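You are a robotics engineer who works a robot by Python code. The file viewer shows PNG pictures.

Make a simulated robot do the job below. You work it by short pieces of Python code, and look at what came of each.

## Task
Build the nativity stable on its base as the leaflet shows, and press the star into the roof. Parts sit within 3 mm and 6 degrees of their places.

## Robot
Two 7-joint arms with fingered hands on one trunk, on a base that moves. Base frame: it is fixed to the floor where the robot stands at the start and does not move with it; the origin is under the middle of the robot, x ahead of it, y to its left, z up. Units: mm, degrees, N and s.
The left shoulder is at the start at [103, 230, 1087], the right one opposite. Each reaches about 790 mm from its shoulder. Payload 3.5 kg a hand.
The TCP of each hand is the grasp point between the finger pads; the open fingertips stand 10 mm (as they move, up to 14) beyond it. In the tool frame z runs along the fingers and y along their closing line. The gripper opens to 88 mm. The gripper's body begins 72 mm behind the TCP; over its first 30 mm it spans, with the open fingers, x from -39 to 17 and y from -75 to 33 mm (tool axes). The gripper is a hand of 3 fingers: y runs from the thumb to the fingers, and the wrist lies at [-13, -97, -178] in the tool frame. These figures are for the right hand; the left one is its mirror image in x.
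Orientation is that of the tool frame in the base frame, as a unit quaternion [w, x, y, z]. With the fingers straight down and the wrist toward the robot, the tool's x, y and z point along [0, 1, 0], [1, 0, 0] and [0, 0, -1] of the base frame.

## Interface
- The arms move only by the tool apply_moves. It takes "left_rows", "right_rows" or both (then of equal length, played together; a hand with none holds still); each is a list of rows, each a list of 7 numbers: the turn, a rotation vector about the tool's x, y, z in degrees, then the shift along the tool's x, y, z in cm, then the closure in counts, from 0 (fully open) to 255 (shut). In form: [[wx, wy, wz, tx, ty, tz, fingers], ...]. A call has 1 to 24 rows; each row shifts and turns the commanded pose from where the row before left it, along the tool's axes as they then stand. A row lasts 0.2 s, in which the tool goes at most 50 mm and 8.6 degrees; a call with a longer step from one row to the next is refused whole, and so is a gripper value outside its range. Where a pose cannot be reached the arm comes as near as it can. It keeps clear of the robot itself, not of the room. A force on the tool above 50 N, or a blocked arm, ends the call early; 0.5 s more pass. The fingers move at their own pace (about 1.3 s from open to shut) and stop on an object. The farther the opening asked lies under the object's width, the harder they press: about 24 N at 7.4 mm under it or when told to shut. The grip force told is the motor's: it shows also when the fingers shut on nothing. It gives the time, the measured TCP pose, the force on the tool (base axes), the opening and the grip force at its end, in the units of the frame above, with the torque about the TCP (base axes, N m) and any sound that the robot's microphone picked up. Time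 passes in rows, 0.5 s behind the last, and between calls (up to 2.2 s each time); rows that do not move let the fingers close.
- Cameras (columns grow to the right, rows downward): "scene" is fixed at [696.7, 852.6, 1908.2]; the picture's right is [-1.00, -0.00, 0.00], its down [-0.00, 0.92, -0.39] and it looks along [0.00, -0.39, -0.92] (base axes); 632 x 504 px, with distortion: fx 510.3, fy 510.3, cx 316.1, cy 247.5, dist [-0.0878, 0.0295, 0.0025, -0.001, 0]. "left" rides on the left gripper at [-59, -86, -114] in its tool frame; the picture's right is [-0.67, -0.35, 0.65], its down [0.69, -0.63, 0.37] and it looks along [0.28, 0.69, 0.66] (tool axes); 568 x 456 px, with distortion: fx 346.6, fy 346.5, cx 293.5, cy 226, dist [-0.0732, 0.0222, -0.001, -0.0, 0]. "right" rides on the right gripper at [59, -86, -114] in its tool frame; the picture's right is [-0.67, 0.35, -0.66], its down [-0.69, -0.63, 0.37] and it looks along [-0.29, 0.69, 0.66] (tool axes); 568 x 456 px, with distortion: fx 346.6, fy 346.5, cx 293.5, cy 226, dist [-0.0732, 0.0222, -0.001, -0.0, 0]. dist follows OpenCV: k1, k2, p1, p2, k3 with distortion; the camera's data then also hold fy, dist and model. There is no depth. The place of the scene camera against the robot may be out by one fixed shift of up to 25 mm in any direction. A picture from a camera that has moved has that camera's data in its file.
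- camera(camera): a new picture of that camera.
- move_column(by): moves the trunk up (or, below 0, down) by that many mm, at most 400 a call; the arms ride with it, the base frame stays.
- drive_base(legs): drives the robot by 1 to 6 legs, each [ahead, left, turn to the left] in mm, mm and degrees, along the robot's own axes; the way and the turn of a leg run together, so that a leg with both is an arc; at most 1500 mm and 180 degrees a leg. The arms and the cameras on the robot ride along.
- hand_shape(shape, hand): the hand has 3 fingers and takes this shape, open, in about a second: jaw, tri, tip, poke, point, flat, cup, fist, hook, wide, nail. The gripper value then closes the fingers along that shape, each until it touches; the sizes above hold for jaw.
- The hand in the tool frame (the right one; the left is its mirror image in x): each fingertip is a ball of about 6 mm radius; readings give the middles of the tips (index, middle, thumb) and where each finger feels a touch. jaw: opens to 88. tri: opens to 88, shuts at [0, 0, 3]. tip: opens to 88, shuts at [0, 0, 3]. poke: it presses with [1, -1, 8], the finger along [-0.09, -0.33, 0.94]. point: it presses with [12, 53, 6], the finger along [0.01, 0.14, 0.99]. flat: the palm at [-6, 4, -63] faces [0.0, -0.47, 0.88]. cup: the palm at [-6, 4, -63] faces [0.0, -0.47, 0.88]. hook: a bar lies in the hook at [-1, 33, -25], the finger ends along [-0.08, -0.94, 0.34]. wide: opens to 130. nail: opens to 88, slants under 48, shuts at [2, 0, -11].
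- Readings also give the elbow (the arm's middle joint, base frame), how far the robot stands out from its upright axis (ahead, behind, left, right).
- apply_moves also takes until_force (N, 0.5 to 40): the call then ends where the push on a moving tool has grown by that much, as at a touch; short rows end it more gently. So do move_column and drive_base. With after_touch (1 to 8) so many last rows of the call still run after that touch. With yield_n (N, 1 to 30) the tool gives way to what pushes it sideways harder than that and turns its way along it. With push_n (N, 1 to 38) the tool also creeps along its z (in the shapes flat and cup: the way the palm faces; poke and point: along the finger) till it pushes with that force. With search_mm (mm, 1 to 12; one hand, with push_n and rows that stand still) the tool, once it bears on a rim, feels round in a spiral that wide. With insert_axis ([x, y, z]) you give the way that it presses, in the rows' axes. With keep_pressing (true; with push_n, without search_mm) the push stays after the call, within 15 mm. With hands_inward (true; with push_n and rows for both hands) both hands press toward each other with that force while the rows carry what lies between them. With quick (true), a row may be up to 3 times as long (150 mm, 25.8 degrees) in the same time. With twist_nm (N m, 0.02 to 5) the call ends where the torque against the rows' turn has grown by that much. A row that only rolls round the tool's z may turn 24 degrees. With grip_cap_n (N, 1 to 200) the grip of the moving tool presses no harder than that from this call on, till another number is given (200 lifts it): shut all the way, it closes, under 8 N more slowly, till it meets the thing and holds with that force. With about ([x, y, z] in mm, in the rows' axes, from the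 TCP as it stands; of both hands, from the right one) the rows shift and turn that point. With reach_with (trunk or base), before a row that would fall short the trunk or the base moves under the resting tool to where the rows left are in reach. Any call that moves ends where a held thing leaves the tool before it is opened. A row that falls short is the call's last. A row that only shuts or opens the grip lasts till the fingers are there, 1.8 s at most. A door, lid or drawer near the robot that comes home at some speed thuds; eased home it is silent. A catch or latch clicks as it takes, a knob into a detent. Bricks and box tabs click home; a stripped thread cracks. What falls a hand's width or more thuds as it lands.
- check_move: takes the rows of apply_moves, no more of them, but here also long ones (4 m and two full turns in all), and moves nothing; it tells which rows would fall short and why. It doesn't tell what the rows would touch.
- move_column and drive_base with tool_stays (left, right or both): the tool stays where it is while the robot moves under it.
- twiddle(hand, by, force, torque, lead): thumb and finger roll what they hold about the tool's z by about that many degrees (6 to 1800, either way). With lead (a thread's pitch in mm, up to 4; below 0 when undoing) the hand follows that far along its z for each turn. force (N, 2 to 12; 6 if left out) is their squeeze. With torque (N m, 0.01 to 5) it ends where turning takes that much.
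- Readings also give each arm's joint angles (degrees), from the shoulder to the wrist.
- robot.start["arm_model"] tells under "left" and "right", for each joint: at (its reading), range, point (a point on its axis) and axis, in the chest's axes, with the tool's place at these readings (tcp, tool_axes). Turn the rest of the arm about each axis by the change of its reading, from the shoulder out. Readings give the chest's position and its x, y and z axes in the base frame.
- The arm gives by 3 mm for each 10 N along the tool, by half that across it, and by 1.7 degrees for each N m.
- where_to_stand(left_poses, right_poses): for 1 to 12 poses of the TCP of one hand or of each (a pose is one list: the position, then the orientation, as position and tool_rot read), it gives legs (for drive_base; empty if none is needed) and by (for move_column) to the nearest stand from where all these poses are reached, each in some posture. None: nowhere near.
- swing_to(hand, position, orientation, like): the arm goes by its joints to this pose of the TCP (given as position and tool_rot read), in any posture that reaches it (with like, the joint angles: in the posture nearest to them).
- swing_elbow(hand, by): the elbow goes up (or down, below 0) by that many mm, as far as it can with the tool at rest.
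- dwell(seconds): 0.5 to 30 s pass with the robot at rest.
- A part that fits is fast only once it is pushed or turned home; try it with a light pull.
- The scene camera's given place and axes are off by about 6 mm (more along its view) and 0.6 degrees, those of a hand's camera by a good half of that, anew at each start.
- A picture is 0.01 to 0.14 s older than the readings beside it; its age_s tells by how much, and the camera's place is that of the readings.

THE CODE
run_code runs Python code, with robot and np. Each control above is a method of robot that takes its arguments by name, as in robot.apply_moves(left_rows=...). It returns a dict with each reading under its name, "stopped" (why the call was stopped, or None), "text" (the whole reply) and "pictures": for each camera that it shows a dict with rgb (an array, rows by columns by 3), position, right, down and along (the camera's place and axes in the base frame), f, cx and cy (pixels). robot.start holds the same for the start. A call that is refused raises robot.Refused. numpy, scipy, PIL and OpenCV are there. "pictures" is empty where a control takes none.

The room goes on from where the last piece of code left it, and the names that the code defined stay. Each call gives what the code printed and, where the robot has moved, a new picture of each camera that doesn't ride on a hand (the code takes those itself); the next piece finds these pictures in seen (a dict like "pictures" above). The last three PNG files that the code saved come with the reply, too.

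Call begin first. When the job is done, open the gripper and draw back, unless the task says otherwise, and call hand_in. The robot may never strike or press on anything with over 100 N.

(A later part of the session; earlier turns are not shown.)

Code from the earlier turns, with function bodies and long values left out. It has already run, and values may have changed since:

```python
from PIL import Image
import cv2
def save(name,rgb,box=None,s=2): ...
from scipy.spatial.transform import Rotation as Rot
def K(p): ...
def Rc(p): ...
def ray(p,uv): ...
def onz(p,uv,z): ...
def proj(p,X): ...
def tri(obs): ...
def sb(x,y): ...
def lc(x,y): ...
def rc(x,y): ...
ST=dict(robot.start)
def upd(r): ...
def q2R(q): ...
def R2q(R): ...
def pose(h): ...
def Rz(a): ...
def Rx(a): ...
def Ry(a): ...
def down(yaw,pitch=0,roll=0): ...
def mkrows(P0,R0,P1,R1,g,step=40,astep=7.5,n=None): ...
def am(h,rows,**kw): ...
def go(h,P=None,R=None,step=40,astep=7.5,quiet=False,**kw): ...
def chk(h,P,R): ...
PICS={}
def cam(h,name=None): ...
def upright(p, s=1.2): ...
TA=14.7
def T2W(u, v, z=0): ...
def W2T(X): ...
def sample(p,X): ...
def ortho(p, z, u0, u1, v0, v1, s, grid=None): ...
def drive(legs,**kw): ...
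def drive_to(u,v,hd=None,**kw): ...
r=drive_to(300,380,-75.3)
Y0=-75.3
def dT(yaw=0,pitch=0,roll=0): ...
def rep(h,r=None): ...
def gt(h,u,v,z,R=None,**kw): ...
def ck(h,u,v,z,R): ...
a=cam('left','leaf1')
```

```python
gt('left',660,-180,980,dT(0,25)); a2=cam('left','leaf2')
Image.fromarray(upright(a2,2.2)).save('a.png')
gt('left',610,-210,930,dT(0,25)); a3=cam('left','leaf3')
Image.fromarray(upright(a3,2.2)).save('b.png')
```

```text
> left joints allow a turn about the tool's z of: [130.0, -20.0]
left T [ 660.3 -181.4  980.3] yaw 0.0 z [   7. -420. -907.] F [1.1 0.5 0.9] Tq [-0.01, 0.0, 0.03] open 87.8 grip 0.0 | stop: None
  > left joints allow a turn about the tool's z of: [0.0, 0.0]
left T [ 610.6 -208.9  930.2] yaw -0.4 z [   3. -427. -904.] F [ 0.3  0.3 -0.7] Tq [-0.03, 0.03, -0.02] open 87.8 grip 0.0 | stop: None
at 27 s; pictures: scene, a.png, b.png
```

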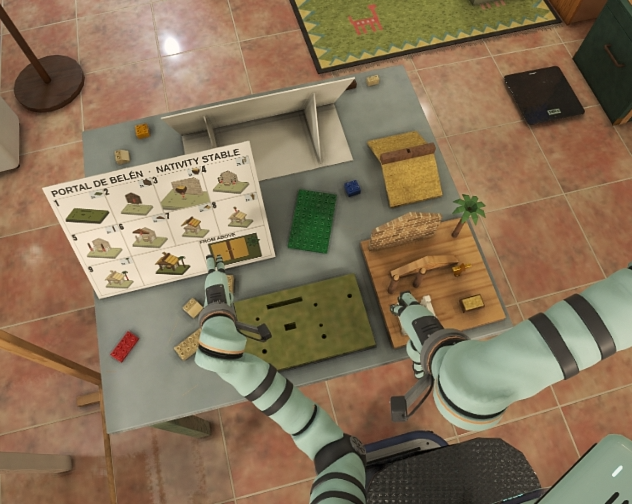

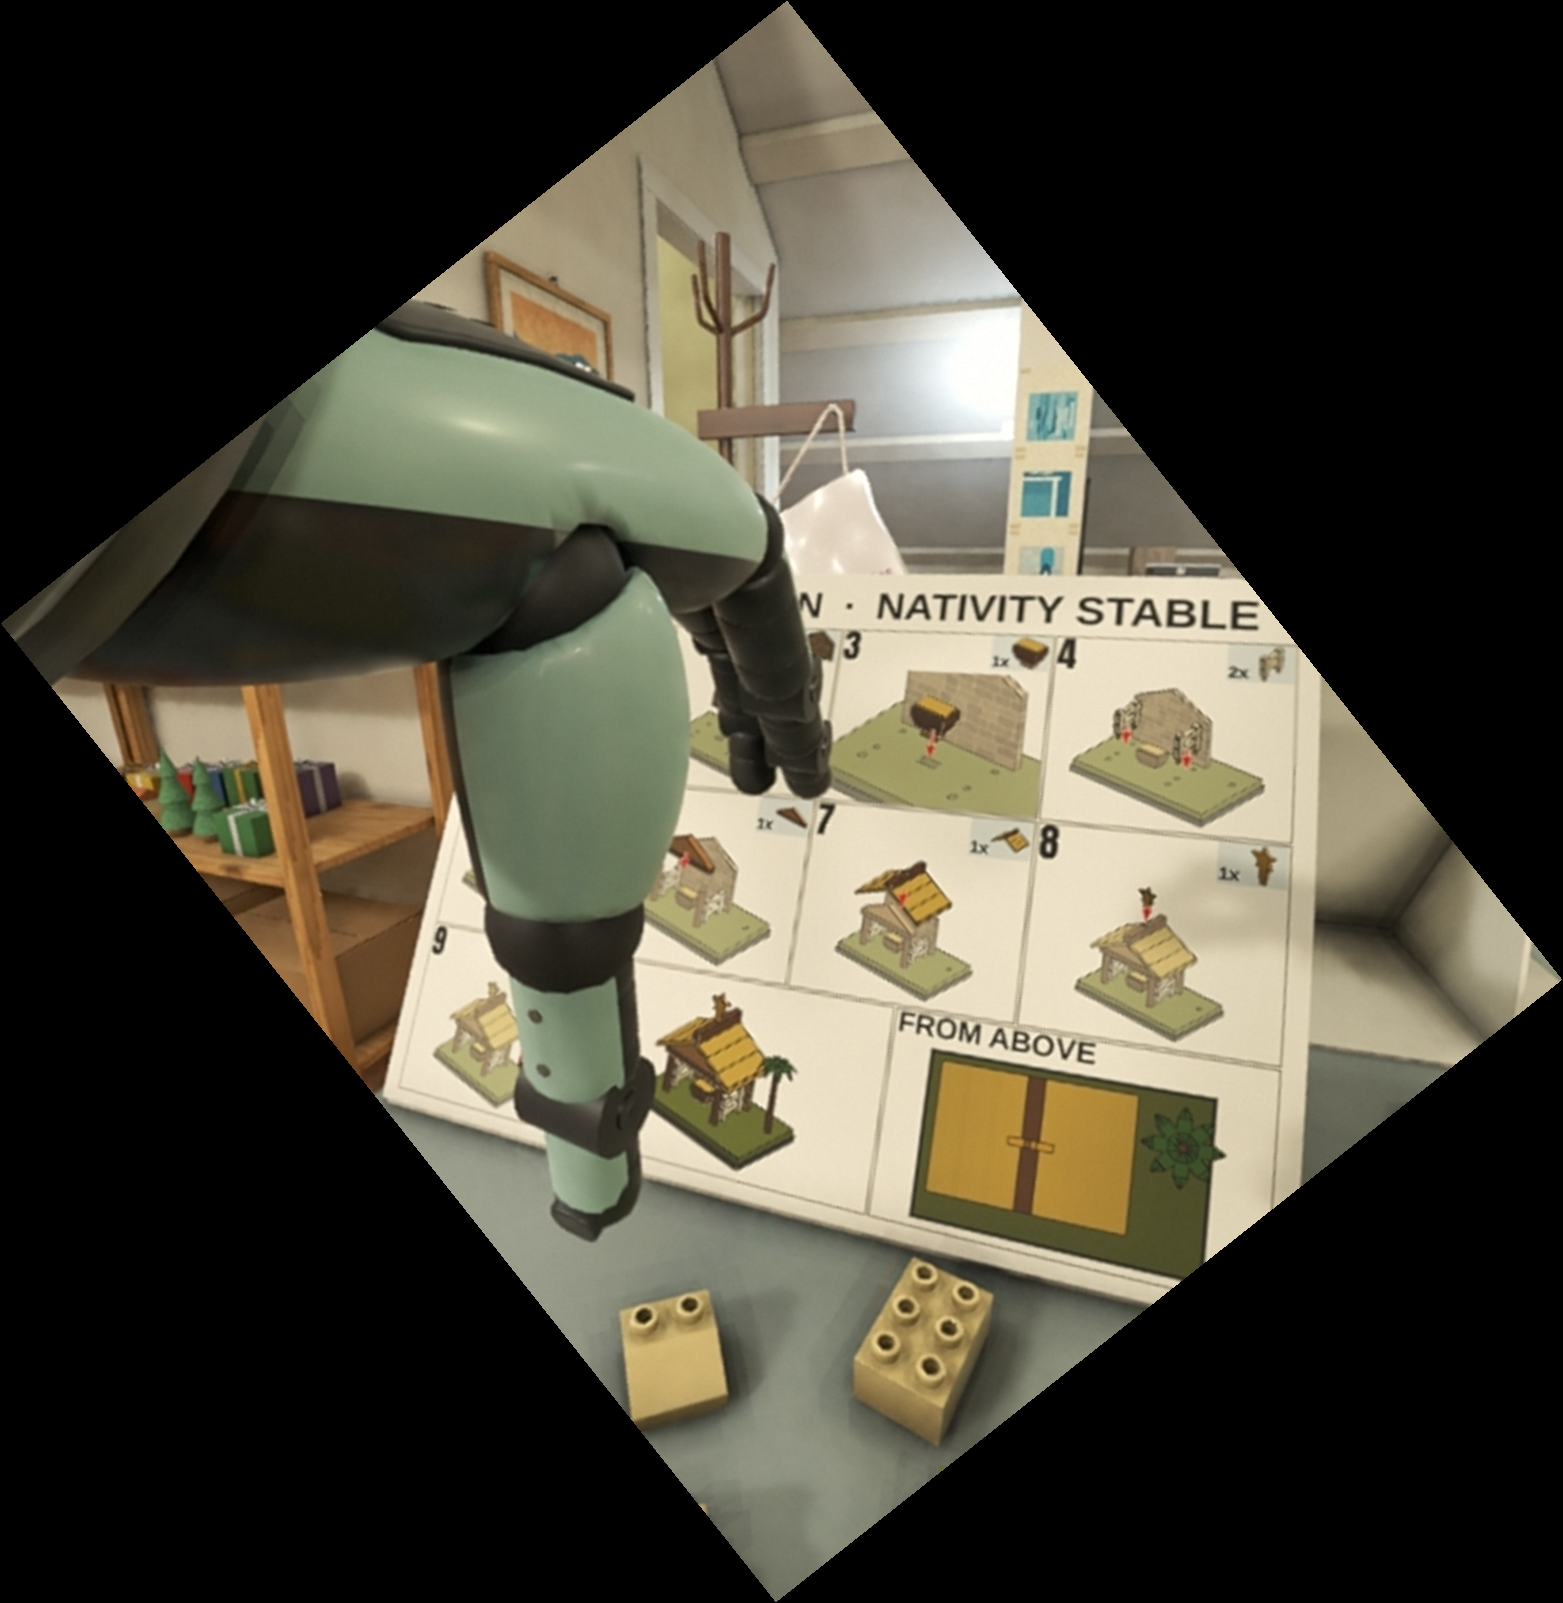

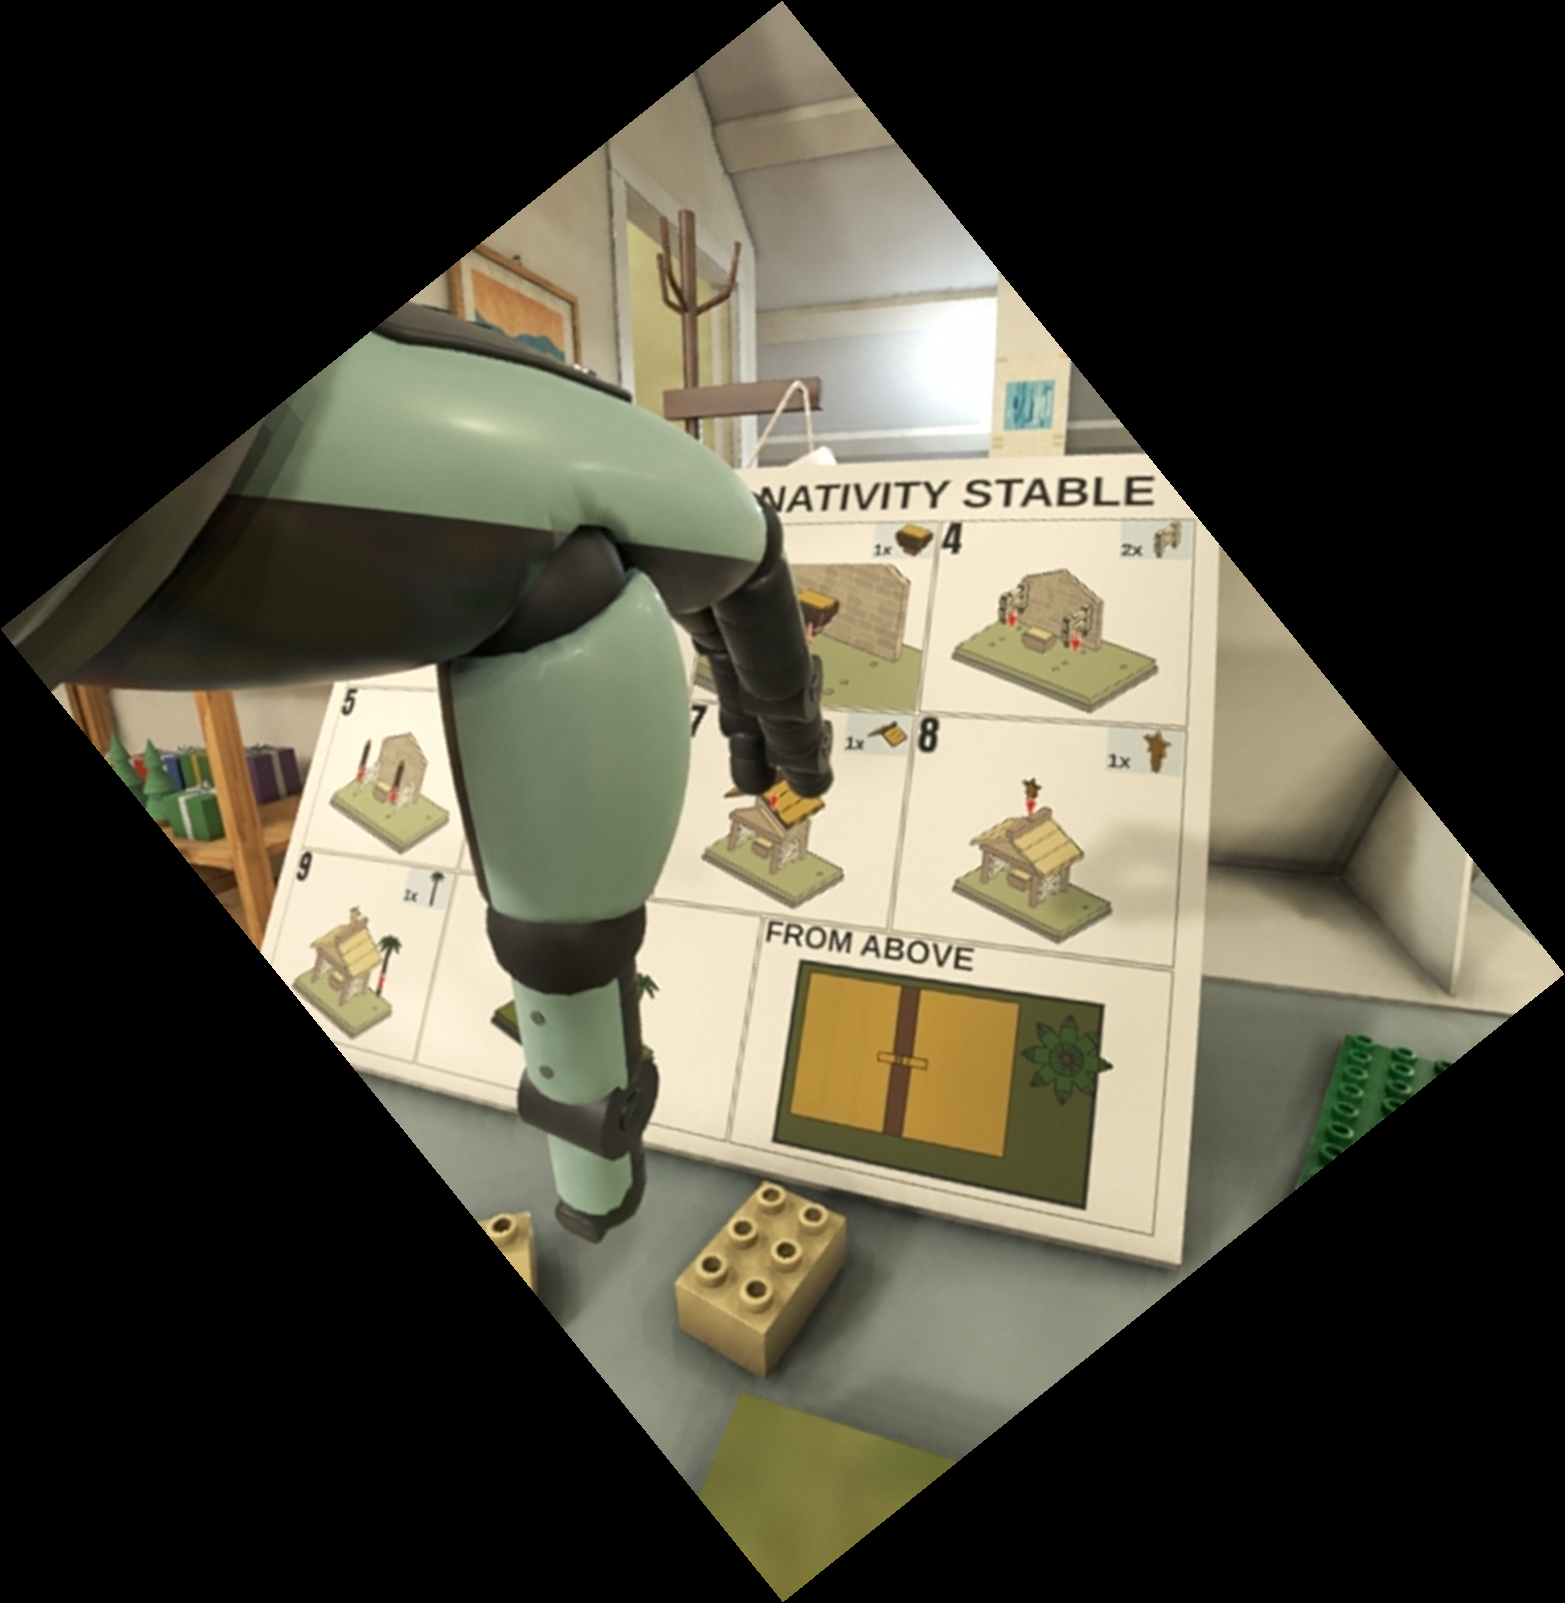

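```python
gt('left',700,-130,1050,dT(10,25))
def PP(u,v,z,R): return [*map(float,T2W(u,v,z)),*R2q(R)]
poses=[PP(180,-245,910,dT(0)),PP(180,-245,1000,dT(0)),PP(486,-180,910,dT(0)),PP(85,-70,840,dT(90)),PP(486,-125,840,dT(90)),PP(552,-135,850,dT(90)),PP(552,-85,900,dT(0)),PP(486,-130,950,dT(90)),PP(486,-130,1050,dT(90)),PP(80,-150,850,dT(0)),PP(486,-130,980,dT(0))]
r=robot.where_to_stand(right_poses=poses); print(r['text'])
r=robot.where_to_stand(right_poses=poses+[PP(115,-450,870,dT(0))]); print(r['text'])
```

```text
> left joints allow a turn about the tool's z of: [90.0, -50.0]
left T [ 700.9 -130.5 1051.4] yaw 10.4 z [  66. -417. -907.] F [ 0.3  0.2 -0.6] Tq [0.01, -0.03, -0.02] open 87.8 grip 0.1 | stop: None
legs: [[75.0, 75.0, 0.0]]
by: -100.0
legs: [[150.0, 75.0, 0.0]]
by: -100.0
at 29 s; pictures: scene
```

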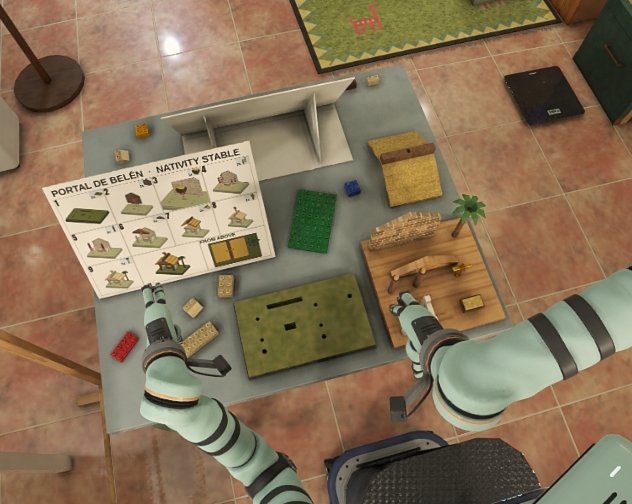

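```python
gt('left',680,-40,1120,dT(15,15))
r=drive_to(440,290,-75.3)
r=upd(robot.move_column(by=-70)); print(r['stopped'],r['chest position'],r['chest axes'],r['trunk travel left (down, up)'],r['stands out'])
print(W2T([*ST['robot x, y, heading'][:2],0])); rep('left');rep('right')
for P in poses: chk('right',P[:3],q2R(P[3:]))
```

```text
> left joints allow a turn about the tool's z of: [40.0, -20.0]
left T [ 677.6  -40.3 1118.8] yaw 14.9 z [  74. -246. -966.] F [ 0.1 -0.1 -0.4] Tq [0.01, 0.01, 0.0] open 87.8 grip 0.0 | stop: None
drive None [601.6, 957.6, -75.3] [473.0, 241.0, 515.0, 307.0]
None [611.0, 934.4, 1118.1] [[0.2517, -0.9513, -0.1777], [0.9667, 0.2561, -0.0014], [0.0468, -0.1714, 0.9841]] [-197.0, 258.0] [472.0, 241.0, 541.0, 305.0]
[434.9 289.3   0. ]
left T [ 815.4 -122.3 1047.8] yaw 15.3 z [  73. -242. -968.] F [-0.3  0.5  0.2] Tq [0.02, 0.0, 0.0] open 87.8 grip 0.1 | stop: None
right T [ 481.   -45.6 1111.9] yaw 0.2 z [   -5.     5. -1000.] F [-0.   0.3  0.4] Tq [0.01, -0.01, 0.01] open 87.6 grip 0.1 | stop: None
every row is in reach
right fingertips at the last pose, as now bent (base frame): [[509.0, 331.0, 906.0], [496.0, 326.0, 905.0], [479.0, 425.0, 907.0]]
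every row is in reach
right fingertips at the last pose, as now bent (base frame): [[509.0, 331.0, 996.0], [496.0, 326.0, 995.0], [479.0, 425.0, 997.0]]
every row is in reach
right fingertips at the last pose, as now bent (base frame): [[788.0, 471.0, 907.0], [775.0, 467.0, 906.0], [759.0, 566.0, 908.0]]
right hand would fall short: row 2, 3, 4, 5, 6, 7, 8 (row 2: joint 4 at its end (1 is at the shoulder); short by 7.0 mm and 1.0 degrees; another posture of the arm reaches the last pose; with reach_with the robot looks for a place from which the rows are in reach)
right fingertips at the last pose, as now bent (base frame): [[402.0, 539.0, 837.0], [406.0, 526.0, 836.0], [307.0, 509.0, 837.0]]
every row is in reach
right fingertips at the last pose, as now bent (base frame): [[804.0, 588.0, 837.0], [808.0, 574.0, 836.0], [709.0, 558.0, 838.0]]
right hand would fall short: row 8 (row 8: joint 7 at its end (1 is at the shoulder); short by 22.0 mm and 7.0 degrees; another posture of the arm reaches the last pose; with reach_with the robot looks for a place from which the rows are in reach)
right fingertips at the last pose, as now bent (base frame): [[870.0, 595.0, 847.0], [874.0, 581.0, 846.0], [775.0, 565.0, 848.0]]
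every row is in reach
right fingertips at the last pose, as now bent (base frame): [[828.0, 580.0, 897.0], [815.0, 575.0, 896.0], [798.0, 674.0, 898.0]]
right hand would fall short: row 7, 8 (row 7: joint 7 at its end (1 is at the shoulder); short by 3.0 mm and 2.0 degrees; another posture of the arm reaches the last pose; with reach_with the robot looks for a place from which the rows are in reach)
right fingertips at the last pose, as now bent (base frame): [[805.0, 583.0, 947.0], [809.0, 569.0, 946.0], [710.0, 553.0, 948.0]]
right hand would fall short: row 7, 8 (row 7: joint 7 at its end (1 is at the shoulder); short by 8.0 mm and 8.0 degrees; another posture of the arm reaches the last pose; with reach_with the robot looks for a place from which the rows are in reach)
right fingertips at the last pose, as now bent (base frame): [[804.0, 583.0, 1047.0], [809.0, 570.0, 1046.0], [710.0, 553.0, 1048.0]]
right hand would fall short: row 4, 5, 6, 7, 8 (row 4: joint 1, 4 at its end (1 is at the shoulder); short by 62.0 mm and 0.0 degrees; another posture of the arm reaches the last pose; with reach_with the robot looks for a place from which the rows are in reach)
right fingertips at the last pose, as now bent (base frame): [[388.0, 397.0, 846.0], [375.0, 393.0, 845.0], [358.0, 492.0, 847.0]]
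every row is in reach
right fingertips at the last pose, as now bent (base frame): [[776.0, 519.0, 977.0], [762.0, 515.0, 976.0], [746.0, 614.0, 978.0]]
at 33 s; pictures: scene
```

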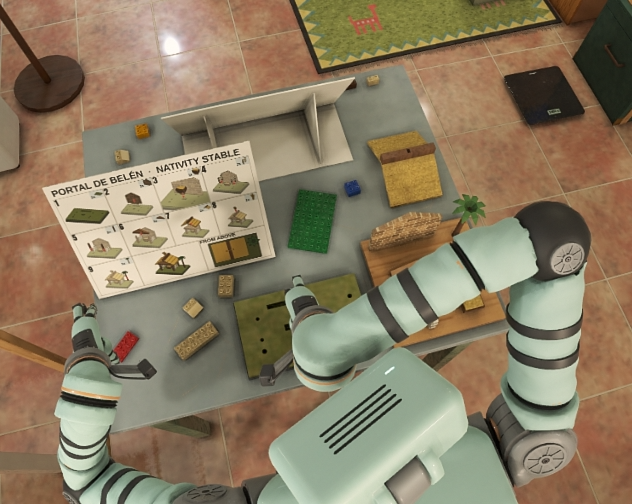

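```python
def mont(names,fn='a.png',s=1.0,cols=3):
    ims=[PICS[n]['rgb'] if isinstance(n,str) else n for n in names]
    while len(ims)%cols: ims.append(np.zeros_like(ims[0]))
    im=np.vstack([np.hstack(ims[i:i+cols]) for i in range(0,len(ims),cols)])
    save(fn,im,None,s)
cam('right','r0')
gt('right',520,-150,980,dT(0)); cam('right','r1')
gt('right',520,-170,890,dT(0)); cam('right','r2')
gt('right',520,-150,890,dT(35)); cam('right','r3')
gt('right',490,-100,890,dT(70)); cam('right','r4')
gt('right',480,-110,960,dT(70,-15)); cam('right','r5')
mont(['r0','r1','r2','r3','r4','r5'])
print(ST['right_joint angles'])
```

```text
> right joints allow a turn about the tool's z of: [50.0, -70.0]
right T [ 520.4 -147.5  977.9] yaw 0.0 z [    2.     2. -1000.] F [-0.2 -0.   0.4] Tq [0.01, -0.01, 0.01] open 87.7 grip 0.0 | stop: None
  > right joints allow a turn about the tool's z of: [60.0, -60.0]
right T [ 519.8 -169.9  890.7] yaw 0.0 z [    2.    -0. -1000.] F [0.1 0.1 0.1] Tq [-0.01, 0.03, 0.01] open 87.7 grip 0.1 | stop: None
  > right joints allow a turn about the tool's z of: [90.0, -30.0]
right T [ 519.4 -150.3  890.1] yaw 35.1 z [   -7.     7. -1000.] F [0.9 0.4 0.2] Tq [-0.04, 0.02, -0.03] open 87.7 grip 0.1 | stop: None
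  > right joints allow a turn about the tool's z of: [360.0, -60.0]
right T [ 491.1 -101.1  890.8] yaw 70.0 z [   11.   -12. -1000.] F [0.7 0.2 0.1] Tq [0.01, -0.01, -0.01] open 87.7 grip 0.1 | stop: None
  > right joints allow a turn about the tool's z of: [80.0, 0.0]
right T [ 482.2 -111.9  958.5] yaw 70.1 z [-251.   94. -963.] F [-0.6  0.1  0. ] Tq [0.02, -0.03, -0.01] open 87.8 grip 0.1 | stop: None
[129.8, 37.9, -107.1, 109.8, -83.0, 44.9, -172.1]
at 40 s; pictures: scene, a.png
```

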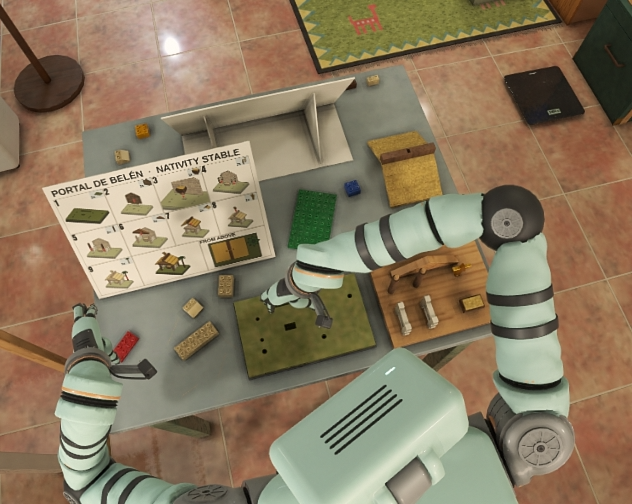

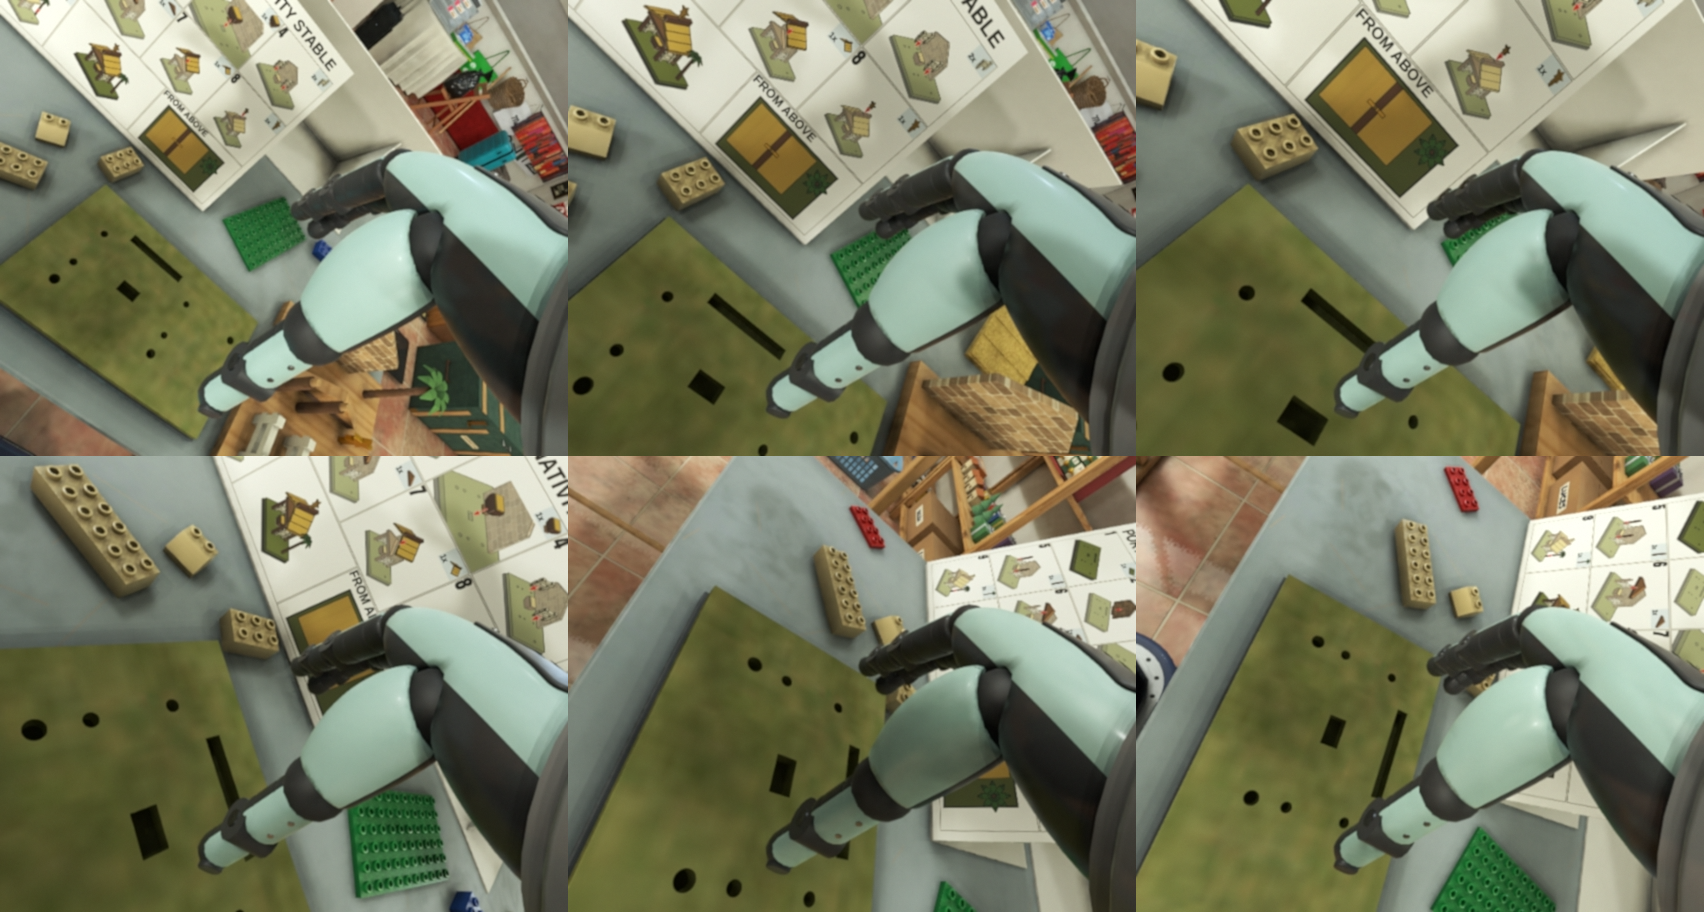

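```python
gt('right',460,-130,930,dT(40,20)); cam('right','r6')
gt('right',440,-130,930,dT(10,0,20)); cam('right','r7')
gt('right',440,-110,940,dT(10,0,-20)); cam('right','r8')
gt('right',430,-100,950,dT(-25,0,0)); cam('right','r9')
gt('right',420,-100,900,dT(0,-10,0)); cam('right','r10')
gt('right',400,-60,960,dT(0,15,0)); cam('right','r11')
mont(['r6','r7','r8','r9','r10','r11'])
print(ST['right_joint angles'],ST['right_elbow'])
```

```text
> right hand out of reach, approached as far as the arm can: row 7 (row 7: joint 5 at its end (1 is at the shoulder); short by 6.0 mm and 6.0 degrees)
  > right joints allow a turn about the tool's z of: [0.0, -40.0]
right T [ 461.8 -126.1  936.3] yaw 45.8 z [ 151. -181. -972.] F [0.1 0.2 0.2] Tq [-0.02, -0.01, -0.01] open 87.8 grip 0.1 | stop: None
  > right joints allow a turn about the tool's z of: [320.0, -50.0]
right T [ 441.4 -129.8  931.1] yaw 10.0 z [ 337.   59. -939.] F [ 0.6  0.2 -1. ] Tq [-0.02, 0.0, 0.01] open 87.8 grip 0.0 | stop: None
  > right joints allow a turn about the tool's z of: [310.0, -60.0]
right T [ 440.6 -110.1  939.8] yaw 9.9 z [-345.  -58. -937.] F [ 0.9 -0.  -0.3] Tq [0.0, -0.01, -0.01] open 87.8 grip 0.0 | stop: None
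  > right joints allow a turn about the tool's z of: [280.0, -100.0]
right T [ 428.5 -101.1  949.4] yaw -25.1 z [    6.    -0. -1000.] F [-0.5 -0.5  0.6] Tq [-0.03, -0.01, -0.01] open 87.8 grip 0.1 | stop: None
  > right joints allow a turn about the tool's z of: [310.0, -70.0]
right T [420.3 -98.6 899.3] yaw 0.2 z [  -2.  173. -985.] F [ 0.   0.1 -0.2] Tq [-0.02, 0.0, -0.02] open 87.8 grip 0.1 | stop: None
  > right hand out of reach, approached as far as the arm can: row 4 (row 4: joint 4 at its end (1 is at the shoulder); short by 13.0 mm and 4.0 degrees)
  > right joints allow a turn about the tool's z of: [290.0, 0.0]
right T [405.4 -69.1 949.3] yaw -0.3 z [   4. -183. -983.] F [ 0.7 -1.   0. ] Tq [-0.04, 0.01, -0.02] open 87.8 grip 0.1 | stop: None
[125.9, 35.5, -101.3, 144.3, -158.6, 109.8, -74.3] [455.9, 553.9, 1271.6]
at 51 s; pictures: scene, a.png
```

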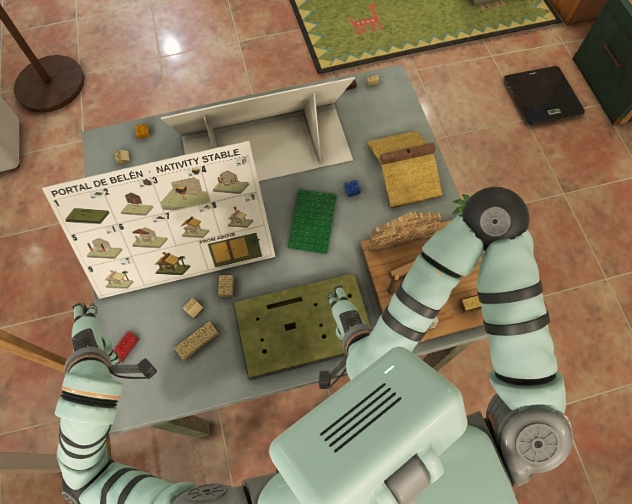

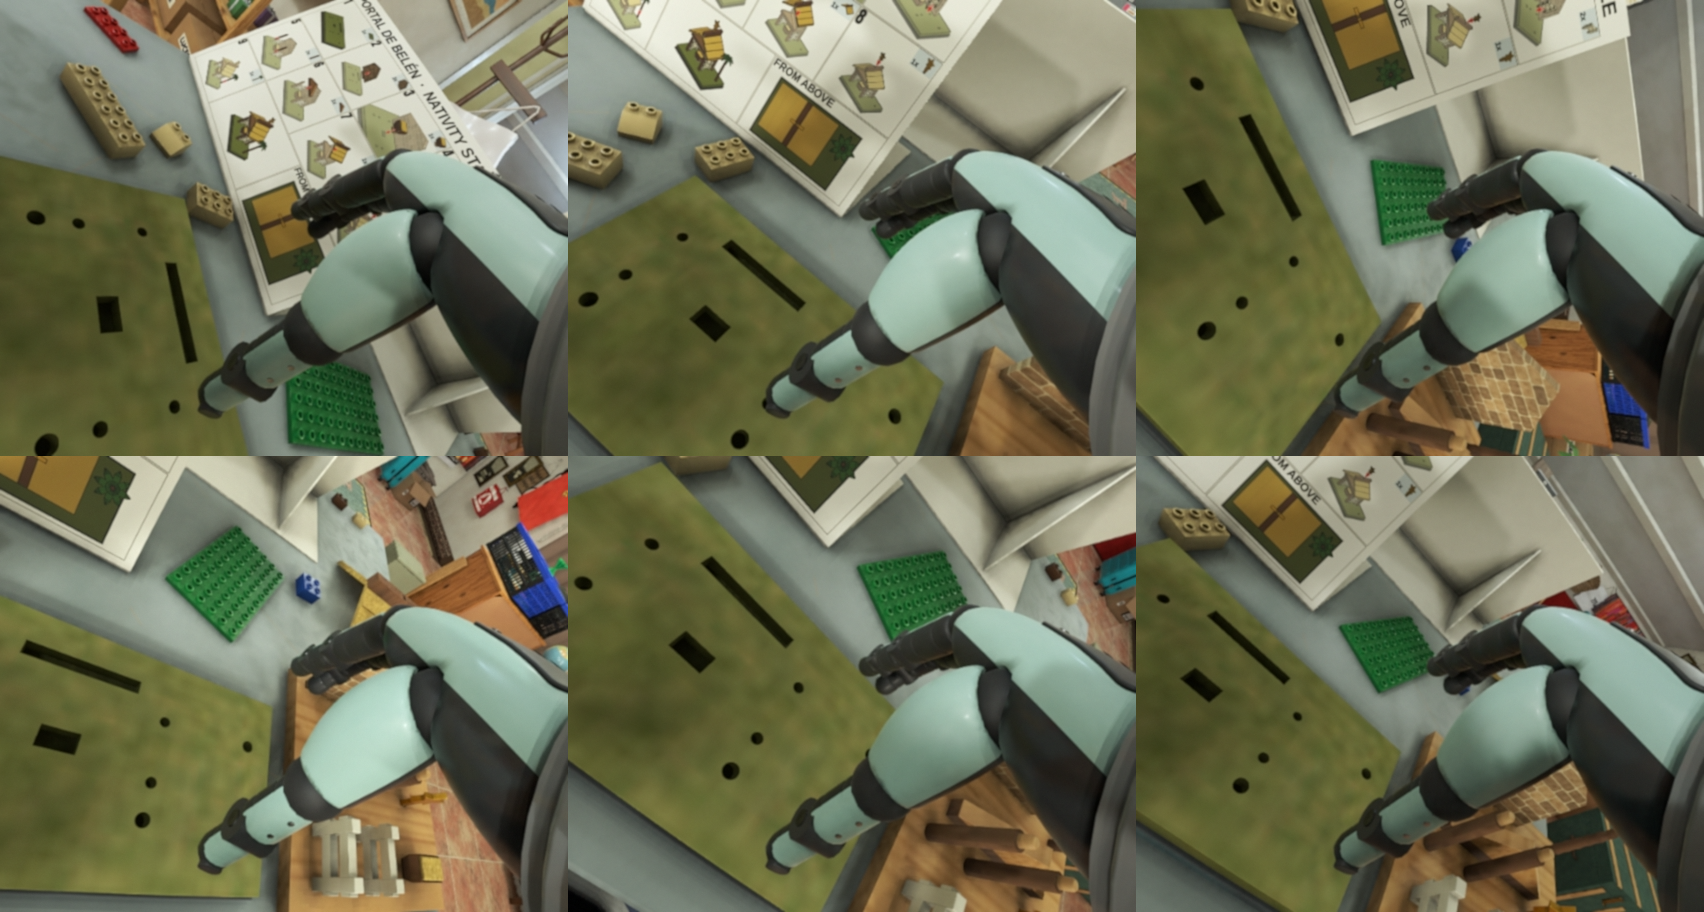

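```python
from scipy.optimize import least_squares
from scipy import ndimage as ndi
H0=dict(FL1=(552,-159),FL2=(552,-110),PL=(552,-85),FR1=(420,-159),FR2=(420,-110),PR=(420,-85),palm=(340,-160),man=(486,-125),slot=(486,-180))
AREA=dict(FL1=55,FL2=55,PL=90,FR1=55,FR2=55,PR=90,palm=70,man=340,slot=800)
def blobs(p,z=815,s=3,H=H0,tol=12):
    u0,u1,v0,v1=300,620,-230,-20
    im=ortho(p,z,u0,u1,v0,v1,s).astype(float)
    g=cv2.GaussianBlur(im[...,1],(0,0),1.0)
    valid=im.sum(-1)>0
    green=(im[...,1]>im[...,2]*1.6)&(im[...,1]>45)
    bg=ndi.median_filter(g[::4,::4],25); bg=cv2.resize(bg,g.shape[::-1])
    m=(g<bg*0.6)
    lab,n=ndi.label(m);out={}
    for i in range(1,n+1):
        mm=lab==i;A=mm.sum()/s/s
        if A<20 or A>1200: continue
        ring=ndi.binary_dilation(mm,iterations=9)&~ndi.binary_dilation(mm,iterations=5)
        if green[ring].mean()<0.97 or valid[ring].mean()<1: continue
        y,x=ndi.center_of_mass(mm);u=u1-x/s;v=v0+y/s
        for k,(hu,hv) in H.items():
            if np.hypot(u-hu,v-hv)<tol and 0.55<A/AREA[k]<1.6:
                ys,xs=np.nonzero(mm)
                out[k]=(proj(p,T2W(u,v,z))[0],u,v,A,np.ptp(xs)/s,np.ptp(ys)/s)
    return out
OBS={}
for i in range(12):
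    n='r%d'%i;OBS[n]=blobs(PICS[n]);print(n,{k:(round(v[1],1),round(v[2],1),round(v[3])) for k,v in OBS[n].items()})
```

```text
r0 {}
r1 {}
r2 {}
r3 {}
r4 {}
r5 {}
r6 {}
r7 {}
r8 {}
r9 {}
r10 {}
r11 {}
at 51 s; pictures: none, as the robot has not moved
```

```python
mont([ortho(PICS[n],815,280,640,-260,0,1.5,50) for n in['r0','r1','r4','r6','r9','r10']])
print(PICS['r1']['position'],PICS['r1']['tcp'],PICS['r1']['R'].T@(PICS['r1']['position']-PICS['r1']['tcp']))
```

```text
[ 829.3  655.1 1092.6] [795.  556.8 977.9] [  58.4  -86.6 -114.4]
at 51 s; pictures: a.png
```

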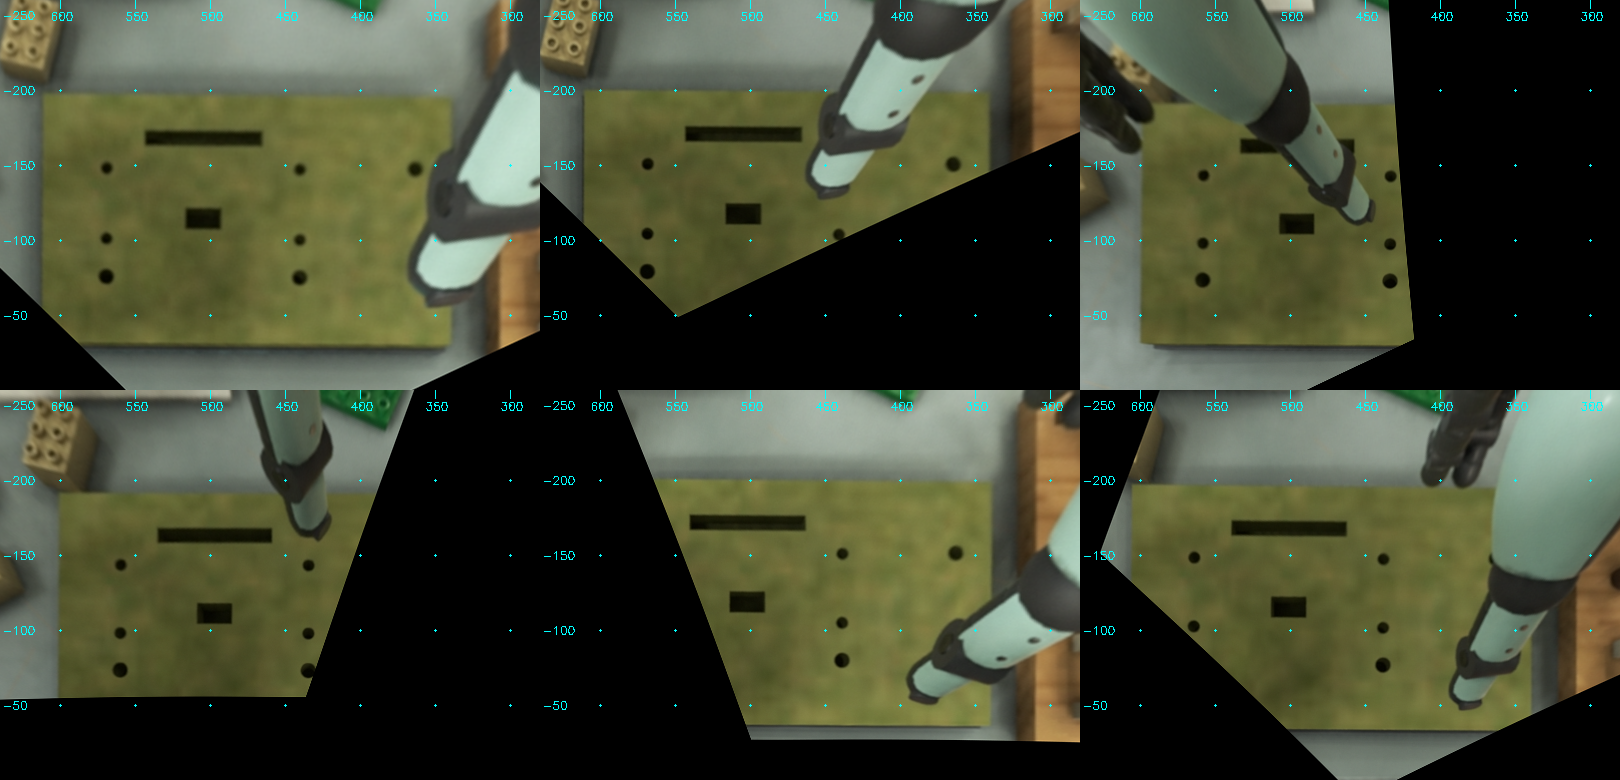

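```python
H0=dict(FL1=(564,-147),FL2=(564,-101),PL=(564,-76),FR1=(437,-147),FR2=(437,-101),PR=(437,-76),palm=(362,-149),man=(501,-114),slot=(501,-167))
for i in range(12):
    n='r%d'%i;OBS[n]=blobs(PICS[n],H=H0);print(n,{k:(round(v[1],1),round(v[2],1),round(v[3])) for k,v in OBS[n].items()})
def corr(p,c):
    q=dict(p);R=Rc(p);q['position']=np.array(p['position'])+R@c[:3]
    Rn=R@Rot.from_rotvec(c[3:6],degrees=True).as_matrix();q['right'],q['down'],q['along']=Rn.T
    return q
keys=list(H0)
def fitBA(names,sig=0.4):
    def res(x):
        c=x[:6];z=x[6];P={k:T2W(x[7+2*i],x[8+2*i],z) for i,k in enumerate(keys)};r=[]
        for n in names:
            q=corr(PICS[n],c)
            for k,o in OBS[n].items(): r+=list((proj(q,P[k])[0]-o[0])/1.0)
        r+=list(c[:3]/3.5)+list(c[3:]/0.35)
        return np.array(r)
    x0=np.r_[np.zeros(6),815,np.array([H0[k] for k in keys]).ravel()]
    s=least_squares(res,x0);return s
s=fitBA(['r%d'%i for i in range(12)])
np.set_printoptions(precision=2)
print(s.x[:7],np.sqrt(np.mean(s.fun**2)));print(dict(zip(keys,s.x[7:].reshape(-1,2))))
cov=np.linalg.inv(s.jac.T@s.jac);print(np.sqrt(np.diag(cov))[:9])
for i in range(12):
    n='r%d'%i;q=corr(PICS[n],s.x[:6])
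    e=np.array([W2T(onz(q,o[0],s.x[6]))[:2]-s.x[7:].reshape(-1,2)[keys.index(k)] for k,o in OBS[n].items()]);print(n,e.mean(0),e.std(0))
```

```text
r0 {'slot': (np.float64(504.7), np.float64(-168.1), 719), 'FL1': (np.float64(569.1), np.float64(-148.2), 40), 'palm': (np.float64(363.5), np.float64(-147.4), 65), 'FR1': (np.float64(440.3), np.float64(-147.2), 39), 'man': (np.float64(504.8), np.float64(-114.5), 310), 'FL2': (np.float64(569.3), np.float64(-101.3), 42), 'FR2': (np.float64(440.5), np.float64(-100.3), 39), 'PL': (np.float64(569.5), np.float64(-76.0), 75), 'PR': (np.float64(440.5), np.float64(-75.1), 72)}
r1 {'slot': (np.float64(504.9), np.float64(-170.9), 750), 'palm': (np.float64(364.8), np.float64(-150.8), 72), 'FL1': (np.float64(568.5), np.float64(-151.0), 46), 'man': (np.float64(504.8), np.float64(-117.7), 319), 'FL2': (np.float64(568.7), np.float64(-104.4), 48), 'PL': (np.float64(568.8), np.float64(-79.4), 77)}
r2 {'FL1': (np.float64(567.5), np.float64(-151.3), 46), 'FR1': (np.float64(442.5), np.float64(-150.5), 43), 'man': (np.float64(505.3), np.float64(-118.8), 306), 'FL2': (np.float64(567.7), np.float64(-105.7), 47)}
r3 {'FL1': (np.float64(564.9), np.float64(-148.3), 46), 'man': (np.float64(502.5), np.float64(-115.6), 315), 'FL2': (np.float64(565.3), np.float64(-102.8), 47), 'PL': (np.float64(565.4), np.float64(-78.2), 78)}
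r4 {'FL1': (np.float64(557.9), np.float64(-143.3), 40), 'man': (np.float64(495.7), np.float64(-111.0), 308), 'FL2': (np.float64(558.3), np.float64(-98.1), 43), 'FR2': (np.float64(433.6), np.float64(-97.4), 46), 'PL': (np.float64(558.5), np.float64(-73.7), 75), 'PR': (np.float64(433.6), np.float64(-72.9), 76)}
r5 {'FL1': (np.float64(559.8), np.float64(-145.4), 41), 'man': (np.float64(496.4), np.float64(-112.4), 316), 'FL2': (np.float64(560.2), np.float64(-99.3), 44), 'FR2': (np.float64(432.9), np.float64(-98.4), 45), 'PL': (np.float64(560.4), np.float64(-74.3), 74), 'PR': (np.float64(433.0), np.float64(-73.4), 77)}
r6 {'slot': (np.float64(497.1), np.float64(-163.3), 729), 'FL1': (np.float64(559.7), np.float64(-143.7), 42), 'FR1': (np.float64(434.6), np.float64(-143.3), 46), 'man': (np.float64(497.3), np.float64(-111.2), 309), 'FL2': (np.float64(560.1), np.float64(-98.3), 46), 'FR2': (np.float64(434.7), np.float64(-97.9), 47), 'PL': (np.float64(560.2), np.float64(-73.7), 76)}
r7 {'slot': (np.float64(500.3), np.float64(-170.7), 762), 'palm': (np.float64(359.2), np.float64(-150.5), 79), 'FL1': (np.float64(564.5), np.float64(-150.6), 44), 'man': (np.float64(500.3), np.float64(-117.2), 326), 'FL2': (np.float64(564.7), np.float64(-104.0), 48), 'PL': (np.float64(564.8), np.float64(-78.7), 79), 'PR': (np.float64(436.1), np.float64(-78.1), 79)}
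r8 {'slot': (np.float64(503.5), np.float64(-165.4), 724), 'FL1': (np.float64(566.0), np.float64(-146.2), 46), 'palm': (np.float64(366.2), np.float64(-145.3), 70), 'FR1': (np.float64(440.9), np.float64(-145.2), 44), 'man': (np.float64(503.6), np.float64(-113.4), 310), 'FR2': (np.float64(441.1), np.float64(-99.7), 45), 'PR': (np.float64(441.2), np.float64(-75.0), 77)}
r9 {'slot': (np.float64(502.1), np.float64(-171.8), 748), 'palm': (np.float64(363.1), np.float64(-151.5), 71), 'FR1': (np.float64(438.7), np.float64(-151.1), 44), 'man': (np.float64(502.2), np.float64(-119.0), 317), 'FR2': (np.float64(439.0), np.float64(-105.1), 45), 'PR': (np.float64(439.1), np.float64(-80.1), 77)}
r10 {'slot': (np.float64(500.9), np.float64(-168.0), 734), 'FL1': (np.float64(564.1), np.float64(-148.6), 45), 'FR1': (np.float64(438.0), np.float64(-147.5), 45), 'man': (np.float64(501.2), np.float64(-115.6), 314), 'FL2': (np.float64(564.5), np.float64(-102.8), 48), 'FR2': (np.float64(438.3), np.float64(-101.7), 46), 'PR': (np.float64(438.4), np.float64(-76.9), 77)}
r11 {'slot': (np.float64(501.7), np.float64(-166.4), 735), 'palm': (np.float64(362.9), np.float64(-146.2), 72), 'FL1': (np.float64(565.2), np.float64(-146.8), 44), 'FR1': (np.float64(438.6), np.float64(-145.9), 43), 'man': (np.float64(501.8), np.float64(-113.7), 317), 'FR2': (np.float64(438.7), np.float64(-99.9), 45), 'PR': (np.float64(438.8), np.float64(-75.0), 77)}
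[  0.37   3.5    0.56  -0.02   0.75   0.14 805.62] 0.6882500719860126
{'FL1': array([ 562.92, -154.89]), 'FL2': array([ 563.26, -107.  ]), 'PL': array([563.68, -81.48]), 'FR1': array([ 431.33, -153.18]), 'FR2': array([ 431.88, -105.26]), 'PR': array([432.06, -79.44]), 'palm': array([ 352.09, -153.81]), 'man': array([ 497.46, -120.22]), 'slot': array([ 496.98, -175.11])}
[0.48 0.49 0.41 0.09 0.08 0.09 0.48 0.34 0.33]
r0 [-0.2  -0.14] [0.21 0.27]
r1 [-0.13  0.23] [0.21 0.22]
r2 [-0.2   0.23] [0.22 0.14]
r3 [ 0.36 -0.97] [0.11 0.11]
r4 [-0.14 -0.01] [0.18 0.11]
r5 [-0.78  0.06] [0.17 0.15]
r6 [-0.16  0.42] [0.29 0.16]
r7 [ 0.13 -0.47] [0.36 0.29]
r8 [ 0.67 -0.06] [0.11 0.2 ]
r9 [-0.63  0.11] [0.12 0.18]
r10 [-0.32  0.73] [0.08 0.14]
r11 [ 0.65 -0.63] [0.11 0.18]
at 51 s; pictures: none, as the robot has not moved
```

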